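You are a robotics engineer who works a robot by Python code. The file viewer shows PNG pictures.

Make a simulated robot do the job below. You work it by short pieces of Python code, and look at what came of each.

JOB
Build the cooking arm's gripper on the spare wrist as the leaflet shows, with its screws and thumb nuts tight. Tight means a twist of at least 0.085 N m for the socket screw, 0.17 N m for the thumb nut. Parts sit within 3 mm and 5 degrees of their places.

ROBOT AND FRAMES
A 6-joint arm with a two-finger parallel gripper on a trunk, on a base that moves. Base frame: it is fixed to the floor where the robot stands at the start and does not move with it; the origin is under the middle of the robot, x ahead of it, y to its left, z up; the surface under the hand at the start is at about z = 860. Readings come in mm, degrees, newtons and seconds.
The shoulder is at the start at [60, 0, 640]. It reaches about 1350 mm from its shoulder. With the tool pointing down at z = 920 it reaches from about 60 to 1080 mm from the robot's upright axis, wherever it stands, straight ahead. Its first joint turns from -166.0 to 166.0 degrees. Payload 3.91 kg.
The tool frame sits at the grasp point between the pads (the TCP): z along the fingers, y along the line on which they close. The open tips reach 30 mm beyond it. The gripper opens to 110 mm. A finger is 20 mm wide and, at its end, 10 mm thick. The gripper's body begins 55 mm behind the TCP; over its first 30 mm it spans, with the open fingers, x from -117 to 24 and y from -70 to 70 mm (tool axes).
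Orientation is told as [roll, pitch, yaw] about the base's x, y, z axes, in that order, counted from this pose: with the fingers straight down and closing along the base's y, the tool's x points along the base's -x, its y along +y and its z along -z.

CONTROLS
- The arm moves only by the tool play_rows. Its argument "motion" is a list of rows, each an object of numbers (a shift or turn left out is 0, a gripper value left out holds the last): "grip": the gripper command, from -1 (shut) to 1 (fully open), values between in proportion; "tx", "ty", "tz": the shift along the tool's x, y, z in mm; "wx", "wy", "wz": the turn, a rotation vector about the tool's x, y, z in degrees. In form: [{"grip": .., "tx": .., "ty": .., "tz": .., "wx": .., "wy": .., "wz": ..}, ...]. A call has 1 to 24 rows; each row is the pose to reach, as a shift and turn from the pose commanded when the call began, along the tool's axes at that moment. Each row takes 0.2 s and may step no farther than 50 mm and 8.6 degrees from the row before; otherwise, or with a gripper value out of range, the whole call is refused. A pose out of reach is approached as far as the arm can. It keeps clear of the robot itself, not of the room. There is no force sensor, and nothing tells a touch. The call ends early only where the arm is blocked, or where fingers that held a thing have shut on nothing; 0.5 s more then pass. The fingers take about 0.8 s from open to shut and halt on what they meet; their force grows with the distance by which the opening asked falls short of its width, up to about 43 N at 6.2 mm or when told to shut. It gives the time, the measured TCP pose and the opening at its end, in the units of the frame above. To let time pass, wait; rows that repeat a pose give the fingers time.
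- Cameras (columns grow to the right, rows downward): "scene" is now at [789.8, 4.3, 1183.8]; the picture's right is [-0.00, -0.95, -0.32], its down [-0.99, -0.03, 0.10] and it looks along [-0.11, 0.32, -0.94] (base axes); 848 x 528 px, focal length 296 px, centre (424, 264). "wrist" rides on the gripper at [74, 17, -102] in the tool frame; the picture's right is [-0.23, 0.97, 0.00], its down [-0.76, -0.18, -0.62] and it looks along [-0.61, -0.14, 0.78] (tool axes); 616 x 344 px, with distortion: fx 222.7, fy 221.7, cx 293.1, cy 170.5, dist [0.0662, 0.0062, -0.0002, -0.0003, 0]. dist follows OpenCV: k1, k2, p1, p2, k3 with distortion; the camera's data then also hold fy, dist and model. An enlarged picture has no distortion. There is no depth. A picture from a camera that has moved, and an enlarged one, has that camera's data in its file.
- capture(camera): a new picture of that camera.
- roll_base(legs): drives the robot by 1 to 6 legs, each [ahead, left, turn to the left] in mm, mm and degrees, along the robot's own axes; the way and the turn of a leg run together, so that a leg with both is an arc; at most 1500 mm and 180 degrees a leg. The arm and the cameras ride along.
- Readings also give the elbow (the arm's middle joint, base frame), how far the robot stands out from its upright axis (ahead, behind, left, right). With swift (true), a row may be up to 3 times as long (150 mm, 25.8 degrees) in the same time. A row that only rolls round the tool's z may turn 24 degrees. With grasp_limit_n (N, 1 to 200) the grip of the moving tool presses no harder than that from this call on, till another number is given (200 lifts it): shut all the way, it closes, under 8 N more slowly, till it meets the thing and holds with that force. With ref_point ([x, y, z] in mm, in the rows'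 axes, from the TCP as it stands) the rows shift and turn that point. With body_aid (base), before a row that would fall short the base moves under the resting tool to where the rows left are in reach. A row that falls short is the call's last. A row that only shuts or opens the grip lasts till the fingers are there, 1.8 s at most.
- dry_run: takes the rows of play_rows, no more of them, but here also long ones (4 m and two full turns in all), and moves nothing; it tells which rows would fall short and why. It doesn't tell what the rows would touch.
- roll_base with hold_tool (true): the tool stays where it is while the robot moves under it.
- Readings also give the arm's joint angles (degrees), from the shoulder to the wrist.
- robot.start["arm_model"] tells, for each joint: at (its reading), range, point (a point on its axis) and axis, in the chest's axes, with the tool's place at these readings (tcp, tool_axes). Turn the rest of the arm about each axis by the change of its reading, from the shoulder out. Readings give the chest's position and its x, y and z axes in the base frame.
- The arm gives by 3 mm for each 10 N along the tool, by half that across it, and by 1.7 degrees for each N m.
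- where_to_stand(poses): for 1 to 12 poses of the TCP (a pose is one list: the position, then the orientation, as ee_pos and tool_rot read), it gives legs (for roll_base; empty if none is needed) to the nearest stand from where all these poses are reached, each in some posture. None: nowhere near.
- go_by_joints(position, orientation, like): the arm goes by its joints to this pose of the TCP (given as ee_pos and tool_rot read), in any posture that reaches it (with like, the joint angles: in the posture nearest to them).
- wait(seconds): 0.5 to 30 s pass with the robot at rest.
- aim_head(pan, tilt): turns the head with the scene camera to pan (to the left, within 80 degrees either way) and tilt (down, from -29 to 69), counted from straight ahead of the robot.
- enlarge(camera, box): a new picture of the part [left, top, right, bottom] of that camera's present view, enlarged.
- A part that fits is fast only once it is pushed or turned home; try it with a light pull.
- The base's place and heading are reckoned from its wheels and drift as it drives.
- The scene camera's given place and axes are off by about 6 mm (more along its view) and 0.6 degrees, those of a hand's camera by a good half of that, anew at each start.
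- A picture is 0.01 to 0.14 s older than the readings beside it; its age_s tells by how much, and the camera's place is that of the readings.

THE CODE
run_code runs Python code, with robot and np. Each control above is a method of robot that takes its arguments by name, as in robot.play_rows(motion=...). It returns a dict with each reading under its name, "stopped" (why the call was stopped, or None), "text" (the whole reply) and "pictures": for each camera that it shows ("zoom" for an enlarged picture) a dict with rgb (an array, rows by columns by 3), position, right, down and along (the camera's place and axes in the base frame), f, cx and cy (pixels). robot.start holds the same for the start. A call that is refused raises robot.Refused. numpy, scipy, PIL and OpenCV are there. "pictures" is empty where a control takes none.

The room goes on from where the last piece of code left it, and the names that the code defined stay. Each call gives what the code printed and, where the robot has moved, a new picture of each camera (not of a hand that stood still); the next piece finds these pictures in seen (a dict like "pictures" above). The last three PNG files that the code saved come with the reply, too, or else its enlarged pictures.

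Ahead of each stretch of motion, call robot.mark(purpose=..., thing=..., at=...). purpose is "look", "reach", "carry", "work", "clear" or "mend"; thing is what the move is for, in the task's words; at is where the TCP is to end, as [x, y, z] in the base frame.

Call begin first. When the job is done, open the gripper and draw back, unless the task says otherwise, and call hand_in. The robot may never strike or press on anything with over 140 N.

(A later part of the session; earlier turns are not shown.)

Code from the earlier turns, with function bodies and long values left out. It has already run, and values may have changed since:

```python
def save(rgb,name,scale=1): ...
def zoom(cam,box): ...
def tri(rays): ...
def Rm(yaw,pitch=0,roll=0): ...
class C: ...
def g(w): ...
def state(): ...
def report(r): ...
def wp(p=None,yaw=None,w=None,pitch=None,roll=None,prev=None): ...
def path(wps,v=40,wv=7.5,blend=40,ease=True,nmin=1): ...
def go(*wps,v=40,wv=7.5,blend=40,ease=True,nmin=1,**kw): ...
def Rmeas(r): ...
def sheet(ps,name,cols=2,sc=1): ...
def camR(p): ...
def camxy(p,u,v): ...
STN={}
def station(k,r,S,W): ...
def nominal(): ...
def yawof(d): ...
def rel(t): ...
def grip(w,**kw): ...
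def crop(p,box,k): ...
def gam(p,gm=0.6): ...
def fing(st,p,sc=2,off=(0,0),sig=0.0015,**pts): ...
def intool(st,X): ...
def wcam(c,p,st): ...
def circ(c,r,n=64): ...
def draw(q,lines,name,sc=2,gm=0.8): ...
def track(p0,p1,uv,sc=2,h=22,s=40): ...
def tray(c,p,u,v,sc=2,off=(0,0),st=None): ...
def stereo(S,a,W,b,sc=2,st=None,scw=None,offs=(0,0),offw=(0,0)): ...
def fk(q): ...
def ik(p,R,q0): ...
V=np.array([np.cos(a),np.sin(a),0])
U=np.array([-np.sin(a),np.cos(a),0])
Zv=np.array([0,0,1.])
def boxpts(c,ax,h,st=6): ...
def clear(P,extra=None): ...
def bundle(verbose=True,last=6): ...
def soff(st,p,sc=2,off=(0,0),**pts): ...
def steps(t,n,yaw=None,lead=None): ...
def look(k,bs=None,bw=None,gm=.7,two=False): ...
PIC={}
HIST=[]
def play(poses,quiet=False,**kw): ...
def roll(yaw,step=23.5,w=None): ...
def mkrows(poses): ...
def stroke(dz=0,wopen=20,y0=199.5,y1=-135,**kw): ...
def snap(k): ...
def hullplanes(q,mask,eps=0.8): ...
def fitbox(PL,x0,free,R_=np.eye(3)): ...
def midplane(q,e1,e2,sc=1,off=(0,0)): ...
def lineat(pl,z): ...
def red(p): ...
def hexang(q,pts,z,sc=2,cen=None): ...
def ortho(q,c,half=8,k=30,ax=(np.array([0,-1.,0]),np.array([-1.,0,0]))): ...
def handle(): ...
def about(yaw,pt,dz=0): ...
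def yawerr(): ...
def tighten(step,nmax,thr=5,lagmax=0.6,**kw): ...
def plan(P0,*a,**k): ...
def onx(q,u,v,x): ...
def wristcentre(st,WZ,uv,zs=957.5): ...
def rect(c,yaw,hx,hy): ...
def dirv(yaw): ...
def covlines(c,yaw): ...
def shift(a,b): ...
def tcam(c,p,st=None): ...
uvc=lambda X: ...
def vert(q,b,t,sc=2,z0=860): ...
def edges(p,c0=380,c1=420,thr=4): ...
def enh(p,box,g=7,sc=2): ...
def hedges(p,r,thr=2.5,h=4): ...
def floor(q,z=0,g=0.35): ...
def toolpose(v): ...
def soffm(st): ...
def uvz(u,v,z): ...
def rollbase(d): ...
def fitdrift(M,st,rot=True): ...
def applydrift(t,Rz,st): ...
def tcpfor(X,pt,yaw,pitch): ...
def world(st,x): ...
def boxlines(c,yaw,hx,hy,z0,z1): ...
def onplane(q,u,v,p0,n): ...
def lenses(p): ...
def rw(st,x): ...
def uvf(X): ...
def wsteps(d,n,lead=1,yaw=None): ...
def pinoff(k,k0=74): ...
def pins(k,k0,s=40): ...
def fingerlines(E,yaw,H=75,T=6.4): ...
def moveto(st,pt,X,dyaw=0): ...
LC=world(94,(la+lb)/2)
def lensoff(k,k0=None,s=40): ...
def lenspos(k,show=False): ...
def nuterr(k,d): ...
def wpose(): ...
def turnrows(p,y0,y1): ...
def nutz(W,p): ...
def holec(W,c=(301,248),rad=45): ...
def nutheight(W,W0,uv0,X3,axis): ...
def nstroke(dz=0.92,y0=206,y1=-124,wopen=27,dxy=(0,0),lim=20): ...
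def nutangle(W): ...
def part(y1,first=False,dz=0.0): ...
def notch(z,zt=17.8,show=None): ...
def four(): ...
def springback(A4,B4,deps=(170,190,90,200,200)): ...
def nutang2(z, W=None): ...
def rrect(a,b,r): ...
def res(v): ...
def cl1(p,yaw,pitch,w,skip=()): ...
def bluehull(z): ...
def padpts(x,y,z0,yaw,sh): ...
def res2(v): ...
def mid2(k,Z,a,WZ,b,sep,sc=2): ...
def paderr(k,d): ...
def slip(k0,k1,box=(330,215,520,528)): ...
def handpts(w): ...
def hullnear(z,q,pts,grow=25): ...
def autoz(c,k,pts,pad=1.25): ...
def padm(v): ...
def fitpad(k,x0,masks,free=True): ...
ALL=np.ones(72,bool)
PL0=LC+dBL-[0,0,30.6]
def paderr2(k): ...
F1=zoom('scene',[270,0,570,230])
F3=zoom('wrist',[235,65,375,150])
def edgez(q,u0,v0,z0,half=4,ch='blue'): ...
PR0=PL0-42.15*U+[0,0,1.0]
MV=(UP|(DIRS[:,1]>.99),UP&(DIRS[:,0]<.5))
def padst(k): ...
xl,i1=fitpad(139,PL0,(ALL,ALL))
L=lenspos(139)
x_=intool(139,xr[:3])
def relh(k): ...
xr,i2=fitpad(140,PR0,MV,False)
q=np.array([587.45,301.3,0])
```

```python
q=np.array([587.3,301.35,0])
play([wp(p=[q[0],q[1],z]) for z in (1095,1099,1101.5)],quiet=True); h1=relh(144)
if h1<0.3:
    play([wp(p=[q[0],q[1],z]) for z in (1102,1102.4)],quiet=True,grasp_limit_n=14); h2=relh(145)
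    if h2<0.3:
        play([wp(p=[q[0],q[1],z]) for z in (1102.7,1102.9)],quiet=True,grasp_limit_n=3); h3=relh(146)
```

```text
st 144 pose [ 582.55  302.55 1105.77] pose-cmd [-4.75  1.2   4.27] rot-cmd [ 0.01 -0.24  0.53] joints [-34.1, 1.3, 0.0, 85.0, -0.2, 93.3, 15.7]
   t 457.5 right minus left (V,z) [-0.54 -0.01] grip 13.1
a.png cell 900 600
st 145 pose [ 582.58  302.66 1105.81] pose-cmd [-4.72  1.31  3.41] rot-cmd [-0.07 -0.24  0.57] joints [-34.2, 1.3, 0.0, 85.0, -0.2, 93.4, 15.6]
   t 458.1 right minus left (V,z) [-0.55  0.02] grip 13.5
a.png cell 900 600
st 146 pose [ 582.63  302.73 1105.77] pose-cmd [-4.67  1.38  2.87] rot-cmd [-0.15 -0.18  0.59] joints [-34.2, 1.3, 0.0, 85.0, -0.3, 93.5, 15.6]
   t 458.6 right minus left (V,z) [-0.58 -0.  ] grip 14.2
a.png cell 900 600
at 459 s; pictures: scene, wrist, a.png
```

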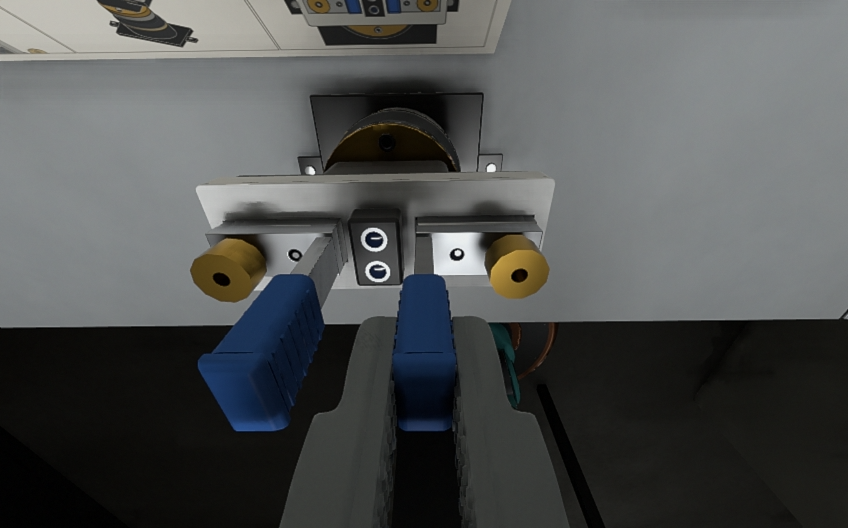

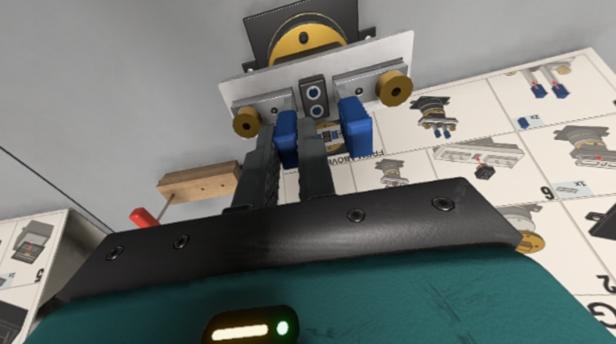

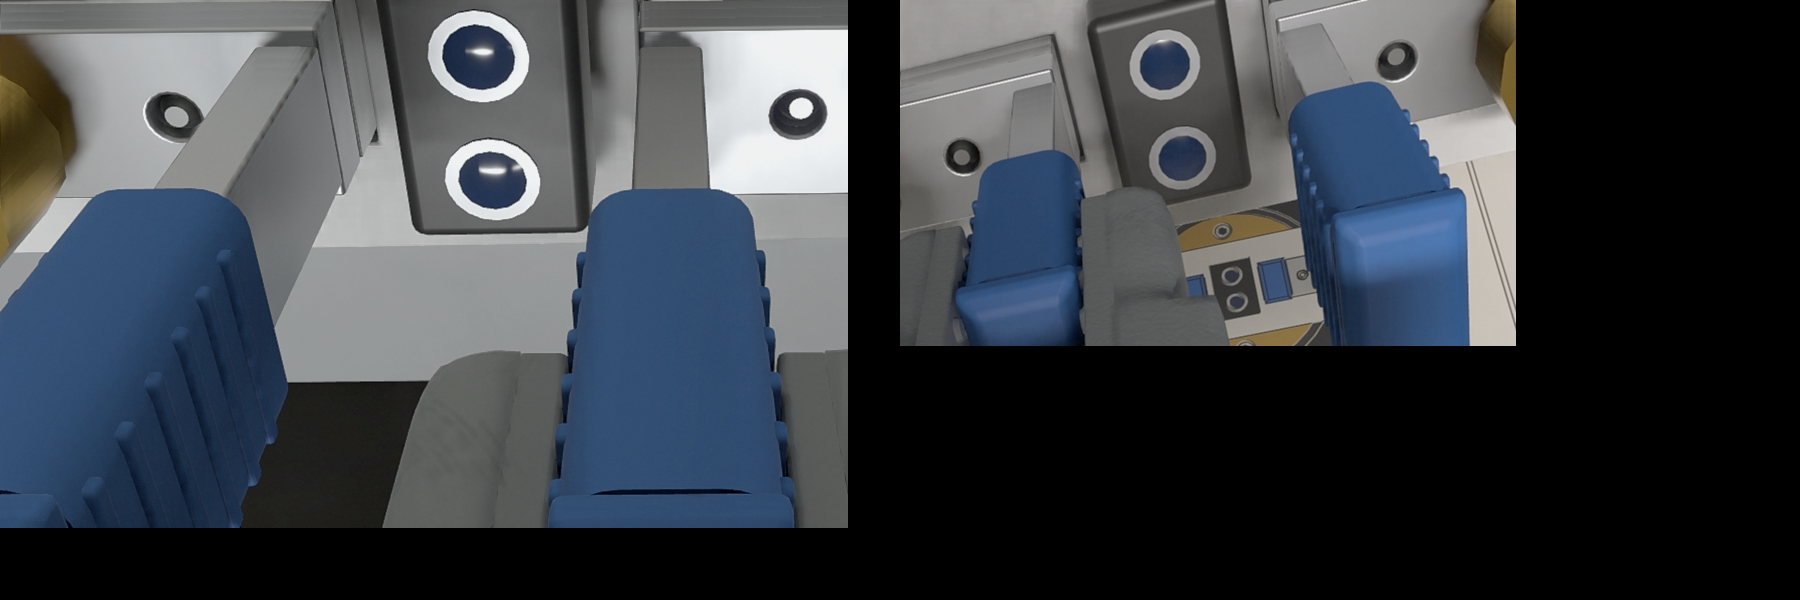

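```python
robot.mark(purpose='clear',thing='second blue pad',at=[float(q[0]),float(q[1]),1150.])
play([wp(w=28)]); h4=relh(147)
import time; time.sleep(2.0); h5=relh(148)
```

```text
t 459.3 cmd [ 587.3   301.35 1102.9 ] [ 0.   0.  18.5] | meas [586.8, 303.2, 1105.4] [0.2, -0.1, 18.8] d [-0.5   1.85  2.5 ] grip 28.1 j7 15.4 stopped None
st 147 pose [ 582.65  302.53 1105.16] pose-cmd [-4.65  1.18  2.26] rot-cmd [ 0.27 -0.03  0.65] joints [-34.0, 1.2, 0.0, 85.1, 0.2, 93.4, 15.4]
   t 459.3 right minus left (V,z) [-0.55 -0.02] grip 28.1
a.png cell 900 600
st 148 pose [ 582.65  302.52 1105.16] pose-cmd [-4.65  1.17  2.26] rot-cmd [ 0.27 -0.03  0.65] joints [-34.0, 1.2, 0.0, 85.1, 0.2, 93.4, 15.4]
   t 459.3 right minus left (V,z) [-0.55 -0.01] grip 28.1
a.png cell 900 600
at 459 s; pictures: scene, wrist, a.png
```

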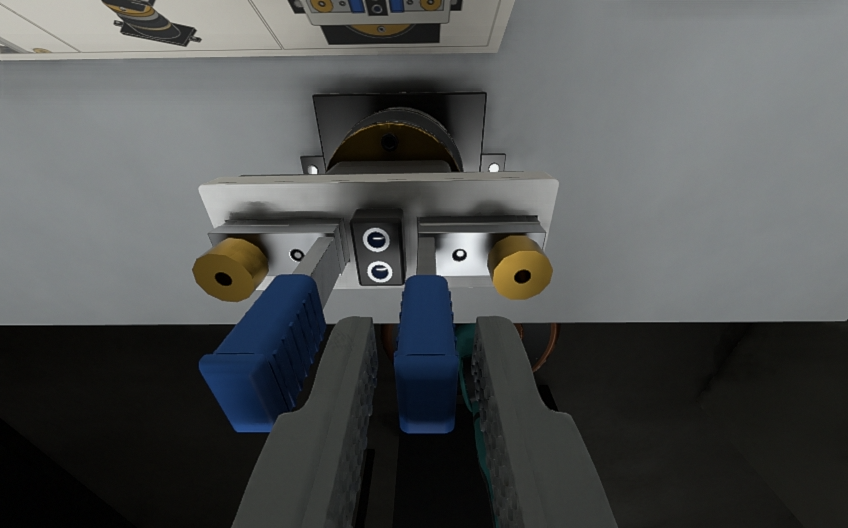

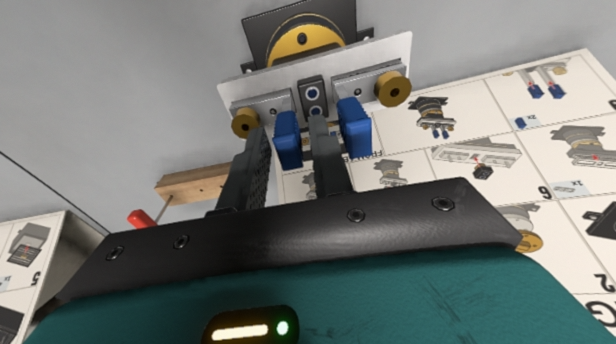

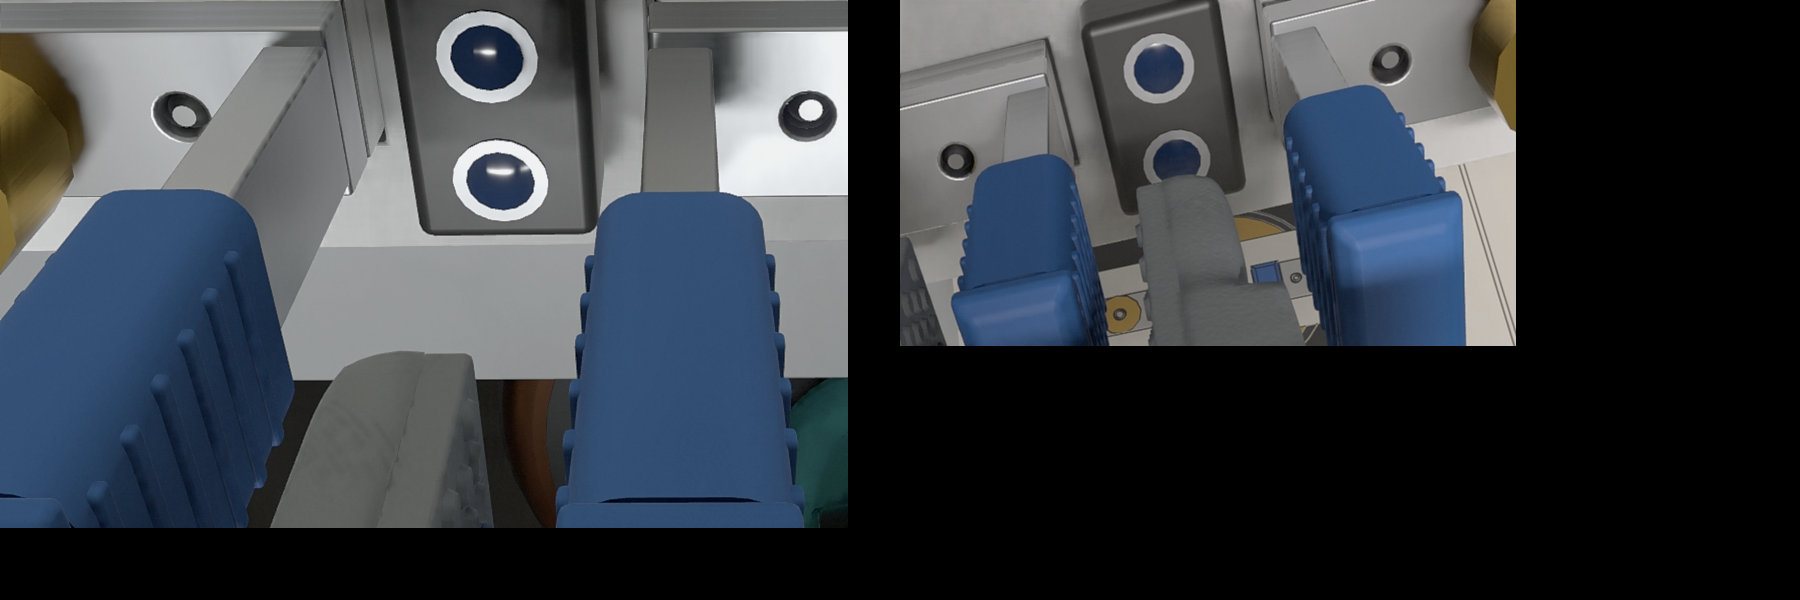

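```python
fl=lambda a:(1232-a[0],692-a[1])
for n,a_,b_ in (('sensor rear bottom edge',(846,512.5),(640,368.5)),('window corner L',(731,491),(537,380.5)),('window corner R',(959,487),(736,336)),('lens rear',(843,389),(622,264.5)),('lens front',(841.5,288.5),(610,226))):
    x=stereo(F1,a_,F3,fl(b_),sc=2,st=132); print(n,uvf(world(132,x)-LC),x[3].round(2))
for k in sorted(STN):
    if 72<=k<=90: print(k,np.round(STN[k]['cmd'],1),len(PIC.get(k,())))
```

```text
sensor rear bottom edge [  0.23 -16.08 -15.33] 0.73
window corner L [ 17.74 -12.24 -15.46] 0.56
window corner R [-17.24 -11.85 -15.62] 0.45
lens rear [ 0.09 -7.96  0.24] 0.25
lens front [0.17 7.8  0.32] 0.17
72 [703.  801.8 907.5  93.7  20.    0.   38. ] 4
73 [702.8 799.9 906.3  93.7  20.    0.    0. ] 4
74 [ 588.4  326.4 1064.8   19.5   20.     0.     0. ] 4
75 [ 588.9  327.3 1060.8   19.4   20.     0.     0. ] 4
76 [ 588.3  327.6 1060.    19.4   20.     0.     0. ] 4
77 [ 587.1  327.4 1060.    19.4   20.     0.     0. ] 4
78 [ 587.1  327.2 1053.    19.4   20.     0.     0. ] 4
79 [ 585.9  326.8 1042.    19.4   20.     0.     0. ] 4
80 [ 587.1  327.2 1049.7   19.4   20.     0.     0. ] 4
81 [620.2 793.2 968.3 120.7  32.    0.   26. ] 4
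82 [631.8 776.2 935.4 120.7  32.    0.   26. ] 0
83 [631.8 776.2 935.4 120.7  32.    0.   26. ] 4
84 [630.8 775.7 935.4 120.7  32.    0.    0. ] 4
85 [ 563.8  291.7 1138.9  195.4   32.     0.     0. ] 4
86 [ 580.5  298.3 1114.2  199.6   32.     0.     0. ] 4
87 [ 580.2  297.5 1111.2  199.5   32.     0.     0. ] 4
88 [ 579.8  297.5 1102.2  199.5   32.     0.     0. ] 4
89 [ 580.7  297.7 1089.7  199.5   32.     0.     0. ] 4
90 [ 579.7  297.3 1095.7  199.5   32.     0.     0. ] 4
at 459 s; pictures: none, as the robot has not moved
```

```python
save(gam(PIC[79][2],.7)['rgb'],'a.png',2); save(gam(PIC[79][3],.7)['rgb'],'b.png',2)
```

```text
at 459 s; pictures: a.png, b.png
```

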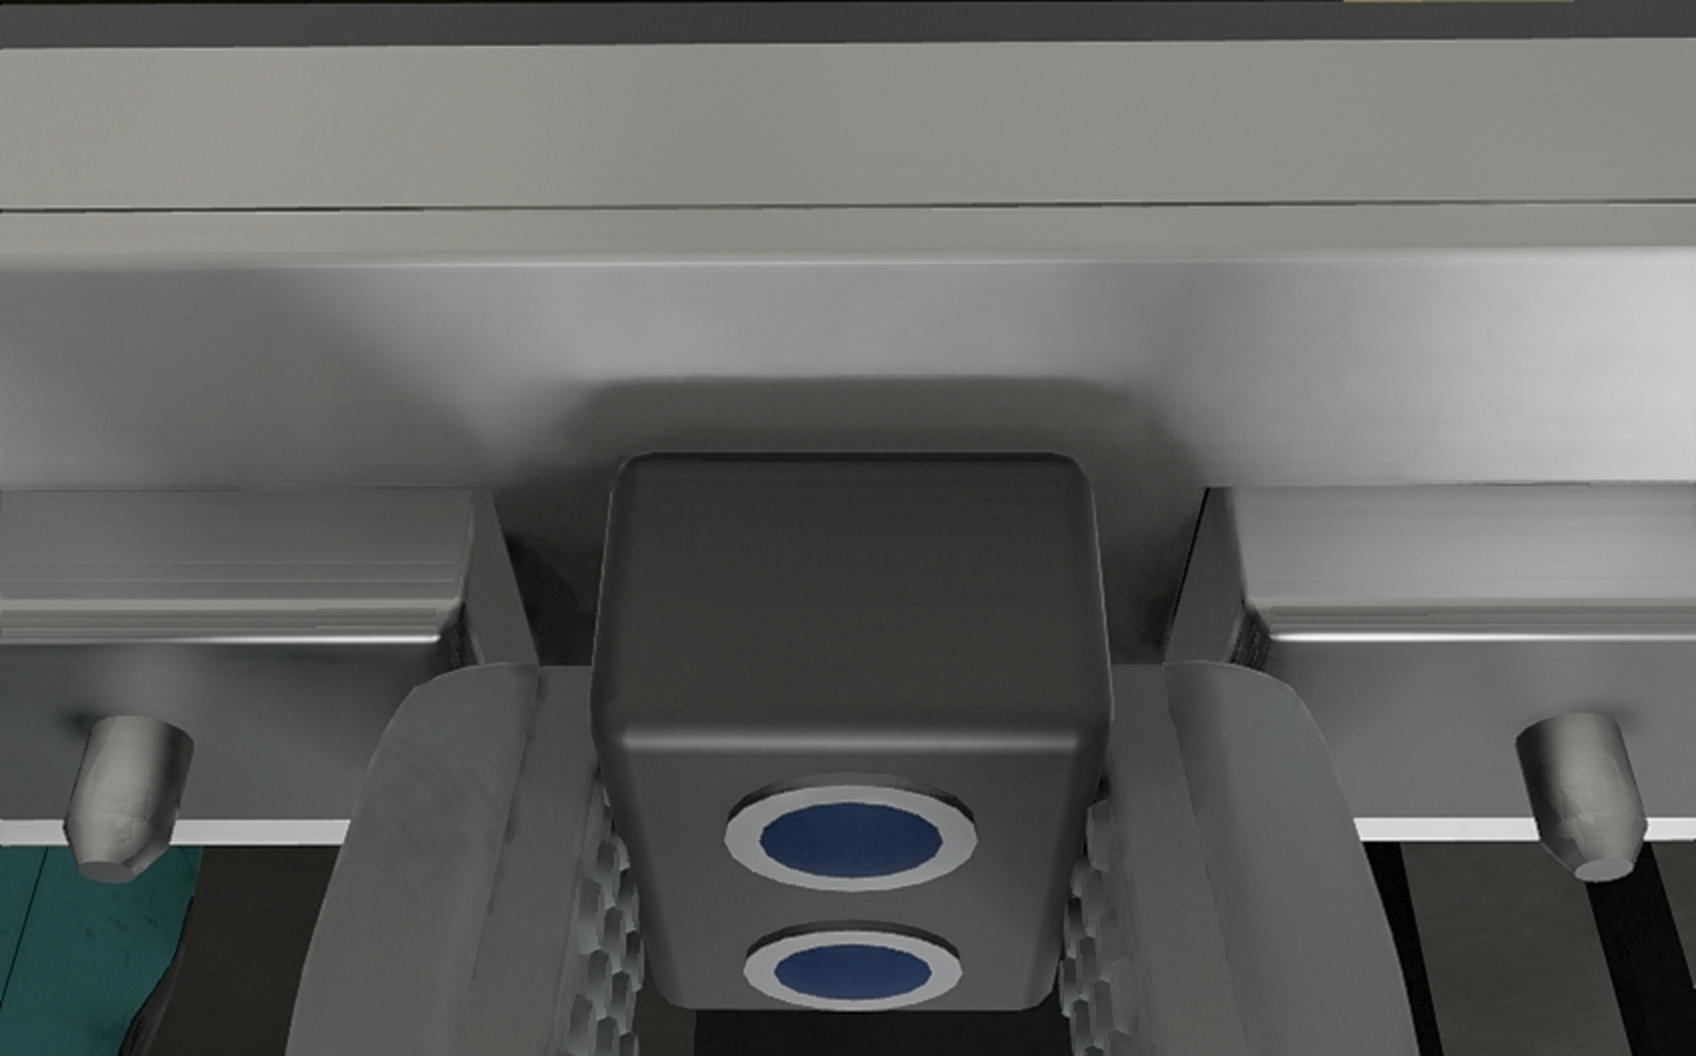

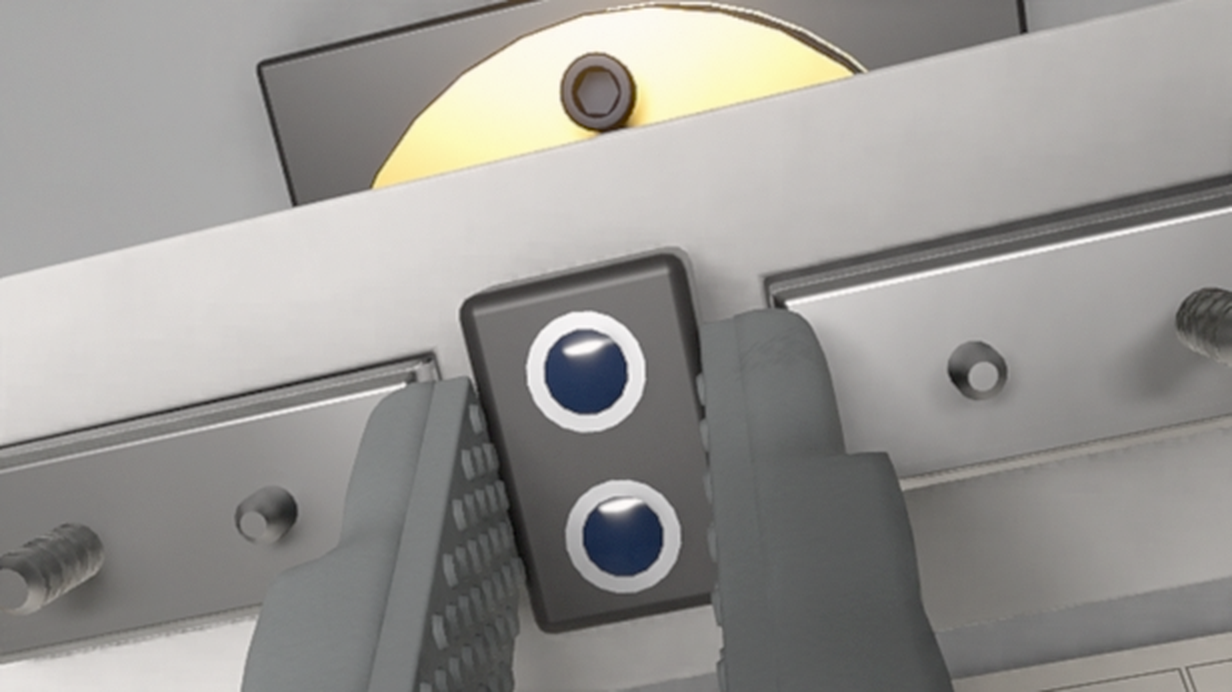

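```python
def lp(Zs,Ws,k,pairs,sc):
    X=[world(k,stereo(Zs,a_,Ws,b_,sc=sc,st=k)) for a_,b_ in pairs]; print(k,'lens minus pin tips',uvf((X[0]+X[1]-X[2]-X[3])/2).round(2))
lp(PIC[79][2],PIC[79][3],79,[((851,838),(623.5,536)),((853,970.5),(586.5,371.5)),((105,873),(983.5,377.5)),((1603,870),(253,527))],2)
zs=zoom('scene',[250,225,470,362]); zw=zoom('wrist',[262,80,382,147])
lp(zs,zw,148,[((486.5,56),(276.5,161)),((499.5,180),(258.5,68)),((182,116.5),(487,63)),((810,109),(56,161))],1)
save(gam(zs,.7)['rgb'],'a.png',2); save(gam(zw,.7)['rgb'],'b.png',2)
```

```text
79 lens minus pin tips [ 0.09 -0.22  1.74]
148 lens minus pin tips [ 0.21 -0.14  1.41]
at 459 s; pictures: a.png, b.png
```

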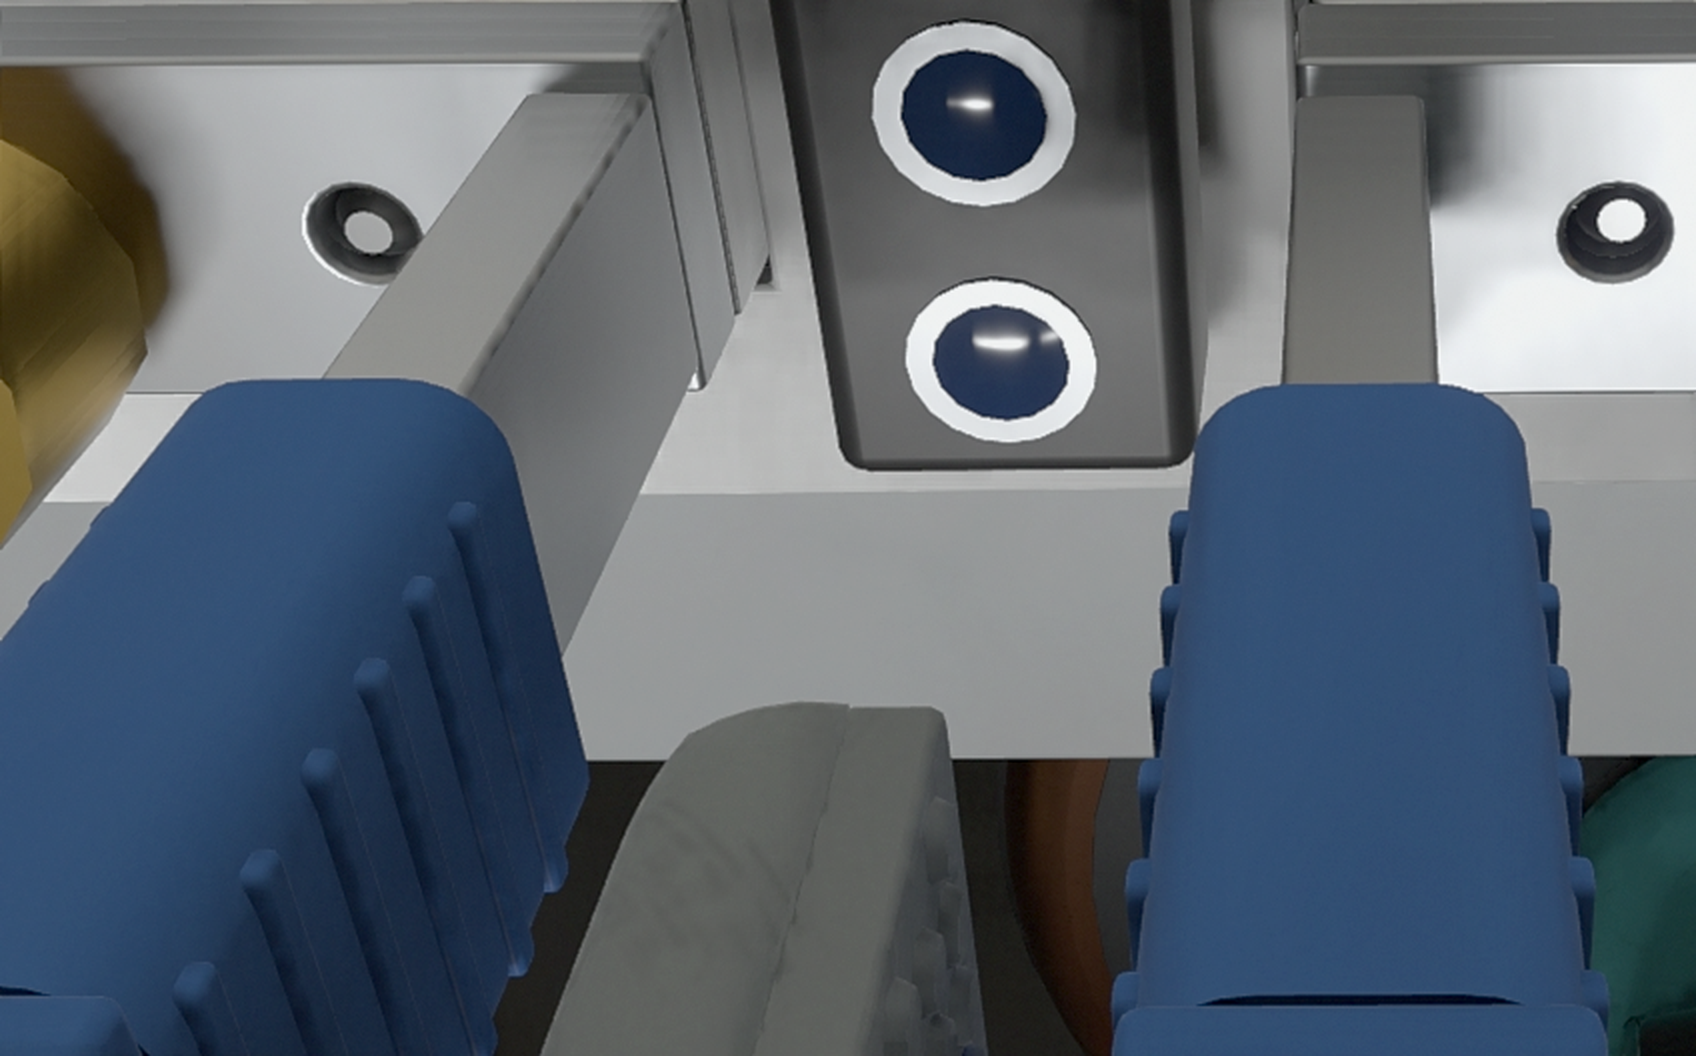

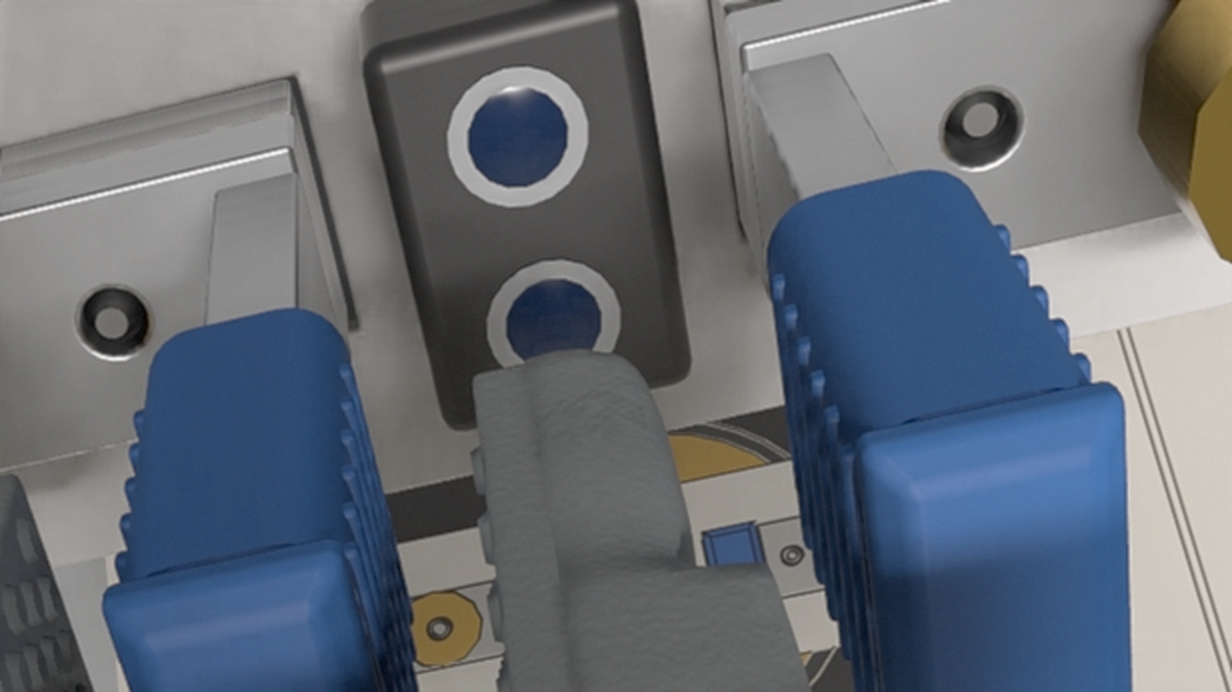

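```python
end=C.p+[0,0,125]-70*V+12*U
P=path([dict(p=C.p+[0,0,62]),dict(p=end,w=100)],v=36,blend=22)
print(clear(P+np.r_[-4.6,1.2,2,0,0,0,0]))
robot.mark(purpose='clear',thing='built gripper',at=[float(x) for x in end])
play(P,grasp_limit_n=200); PIC[149]=snap(149); xl,i1=fitpad(149,PL0,(ALL,ALL),False); xr,i2=fitpad(149,PR0,(ALL,ALL),False); print('right minus left pad',uvf(xr[:3]-xl[:3]))
F=zoom('wrist',[180,30,390,165]); F_=zoom('scene',[300,20,560,200]); save(np.ascontiguousarray(gam(F,.75)['rgb'][::-1,::-1]),'a.png',2); save(gam(F_,.75)['rgb'],'b.png',2)
```

```text
rows 7 clearance {'asm': (44, 0), 'bladeR': (9, 0), 'bladeL': (15, 1), 'col': (103, 0), 'nuts': (34, 0), 'padL': (11, 1), 'padR': (6, 0)}
6
t 461.2 cmd [ 517.31  289.3  1227.9 ] [ 0.   0.  18.5] | meas [517.5, 290.7, 1228.9] [0.1, -0.1, 18.8] d [0.19 1.4  1.  ] grip 100.3 j7 18.5 stopped None
st 149 pose [ 513.56  288.79 1228.58] pose-cmd [-3.75 -0.51  0.68] rot-cmd [ 0.13 -0.08  0.61] joints [-37.1, -1.8, 0.0, 75.1, 0.0, 106.5, 18.5]
  fit [ 570.74  342.36 1061.79   -0.  ] res 1.41
  fit [ 584.37  302.41 1061.41   -0.  ] res 1.28
right minus left pad [-42.2   -0.49  -0.38]
at 461 s; pictures: scene, wrist, a.png, b.png
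```

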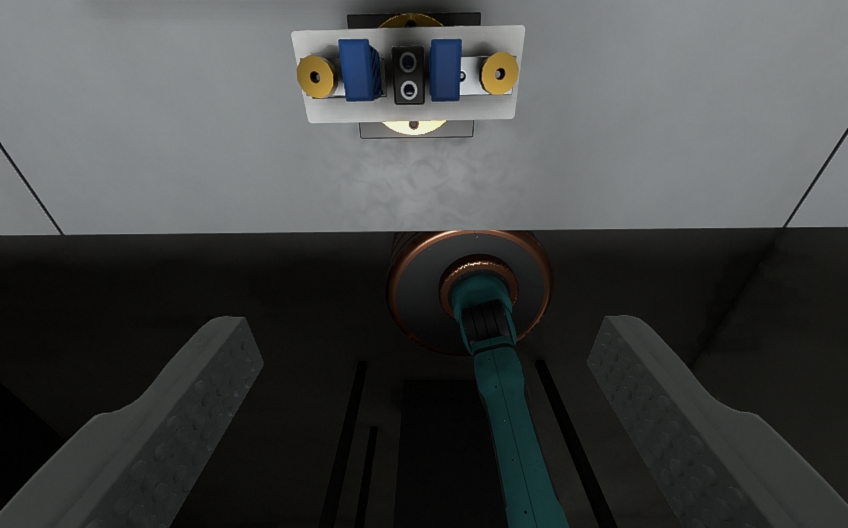

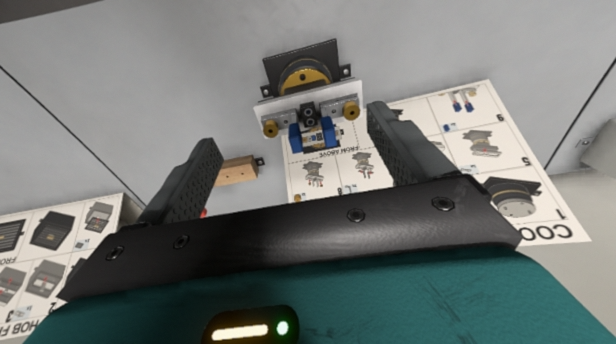

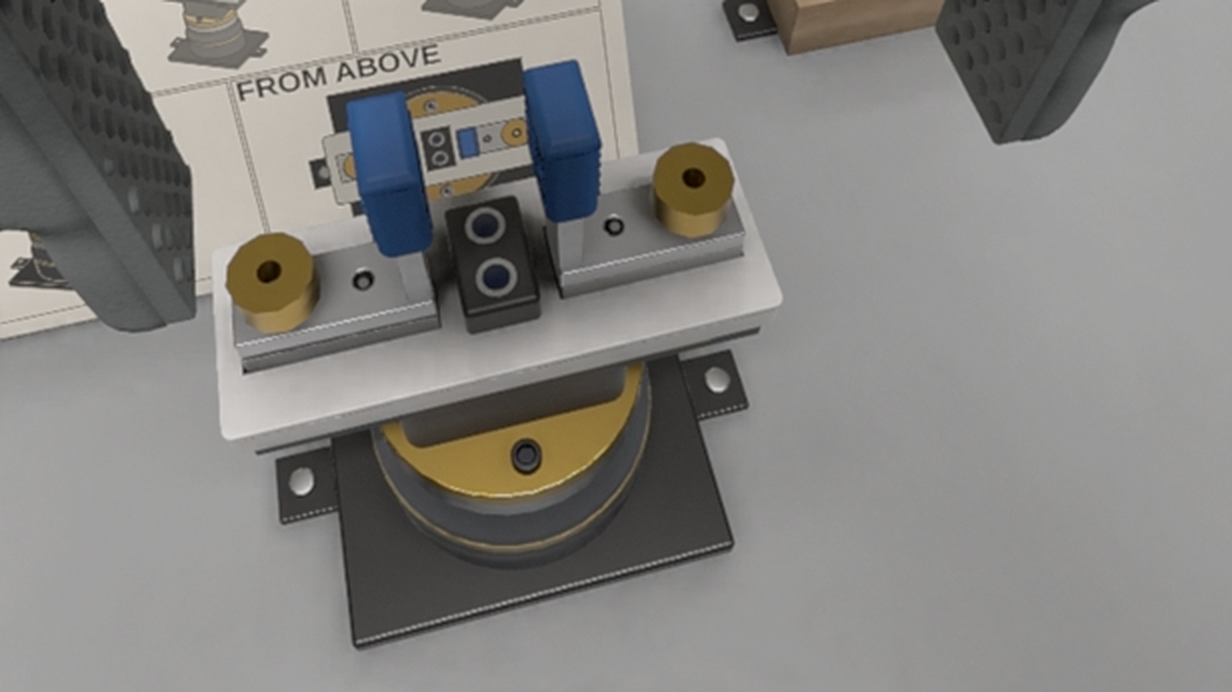

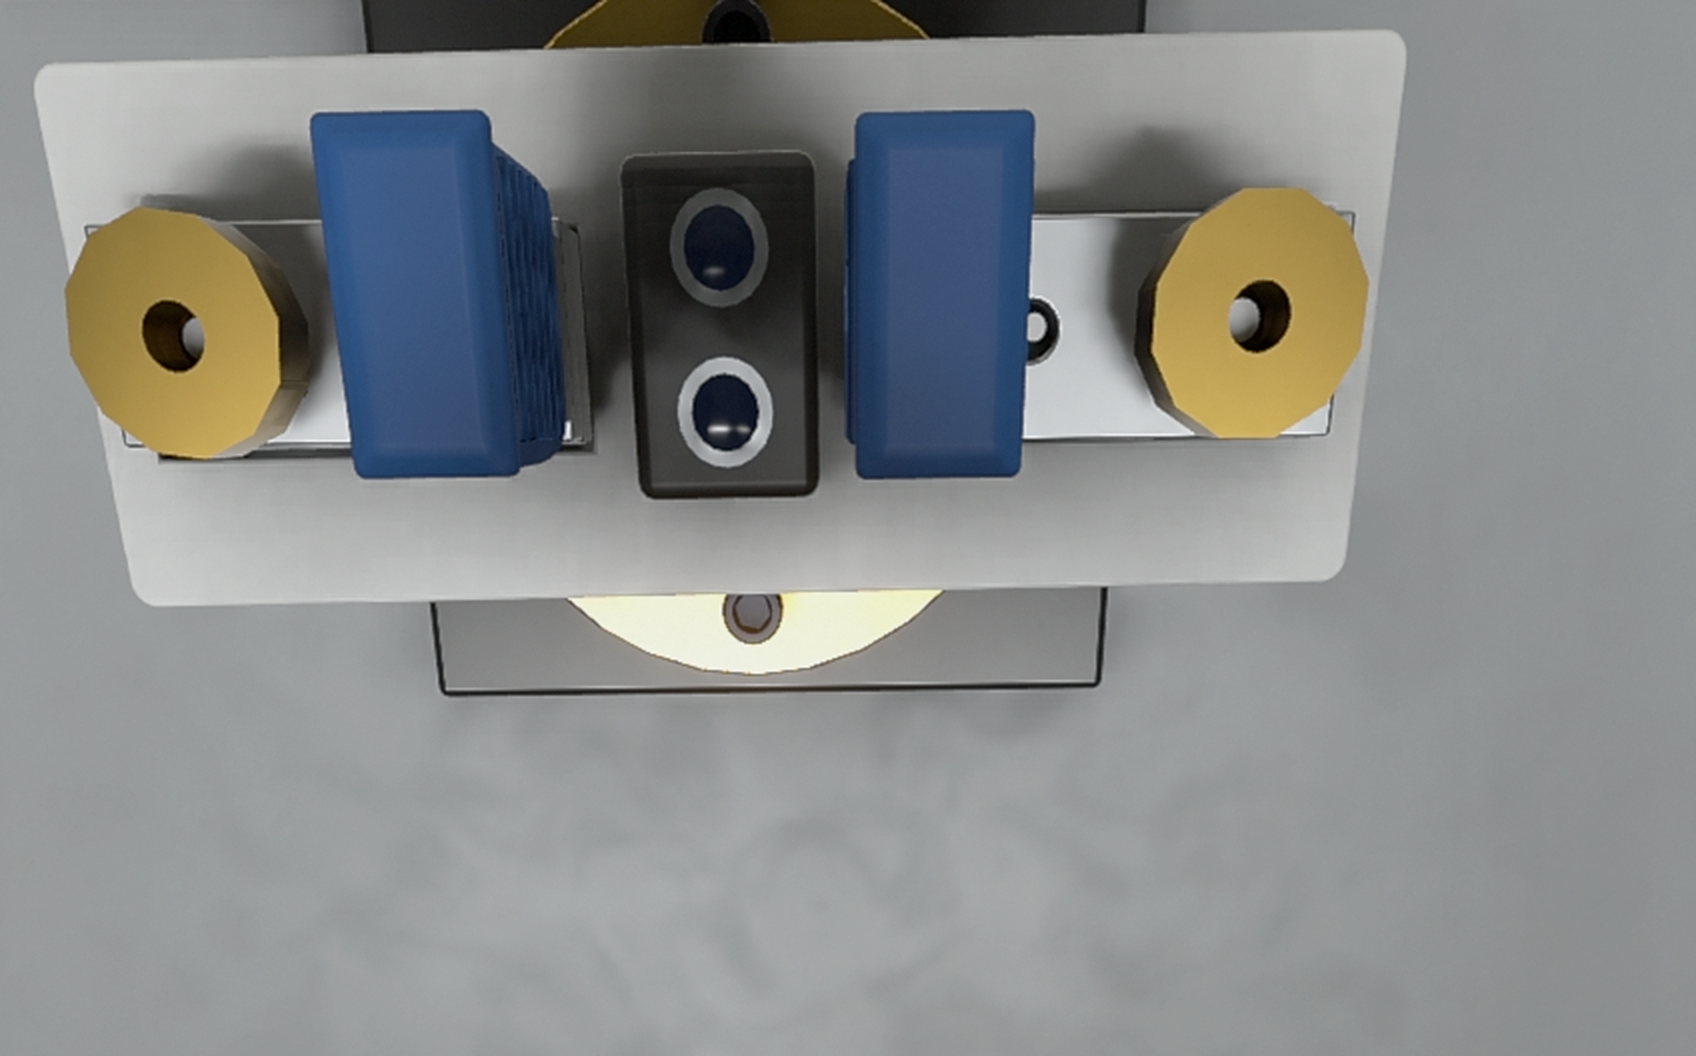

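```python
zw=zoom('wrist',[262,102,366,160]); zs=zoom('scene',[330,26,471,114]); qw_=wcam('w',zw,149); L=lenspos(149)
for n,u,dv in (('left',21.3,0.25),('right',-21.0,-0.3)):
    b_=edgez(qw_,u,-12.4,34.6,4); d2=uvf(LC+u*U-12.4*V+b_*Zv-qw_['position']); k2=d2[2]/d2[1]; o_=uvf(L-LC); print(n,'pad bottom above lens plane',round(b_+k2*(dv+o_[1])-o_[2],2))
print(uvf(xl[:3]-L),uvf(xr[:3]-L))
save(np.ascontiguousarray(gam(zw,.75)['rgb'][::-1,::-1]),'a.png',2)
```

```text
lens match 0.71 0.93 err 0.38
left pad bottom above lens plane 33.99
right pad bottom above lens plane 34.1
[21.09  0.38 33.2 ] [-21.11  -0.11  32.82]
at 461 s; pictures: a.png
```

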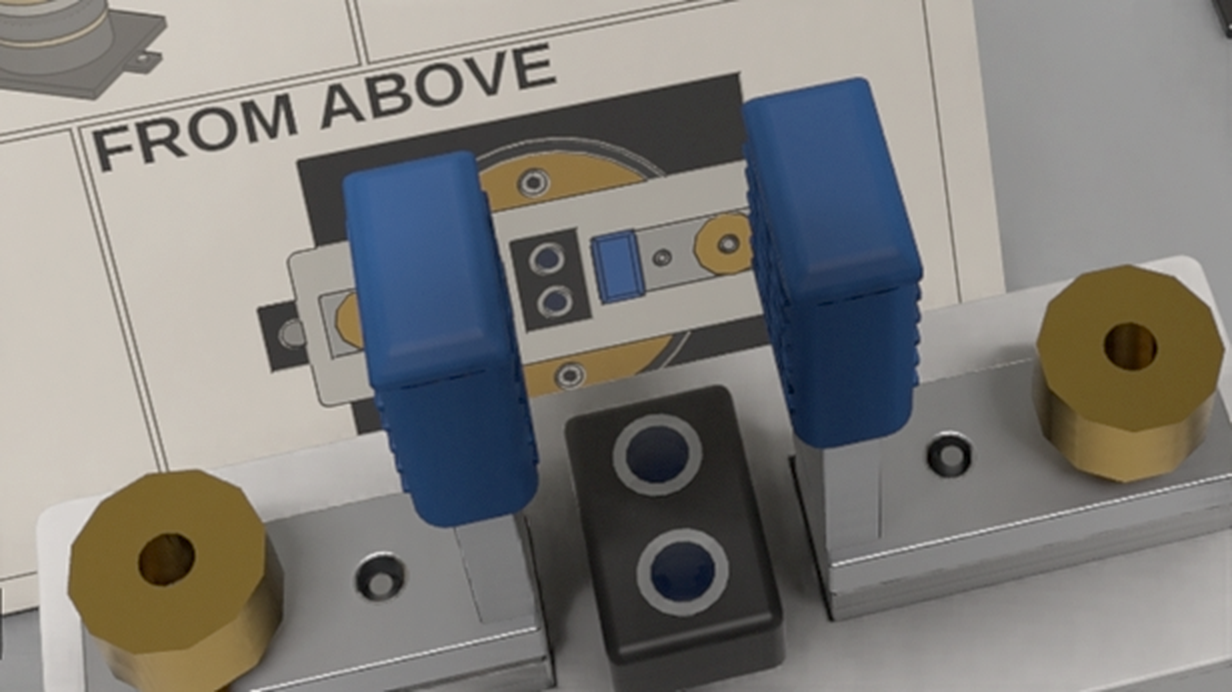

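Request:
hand_in()

```text
Handed in.
```

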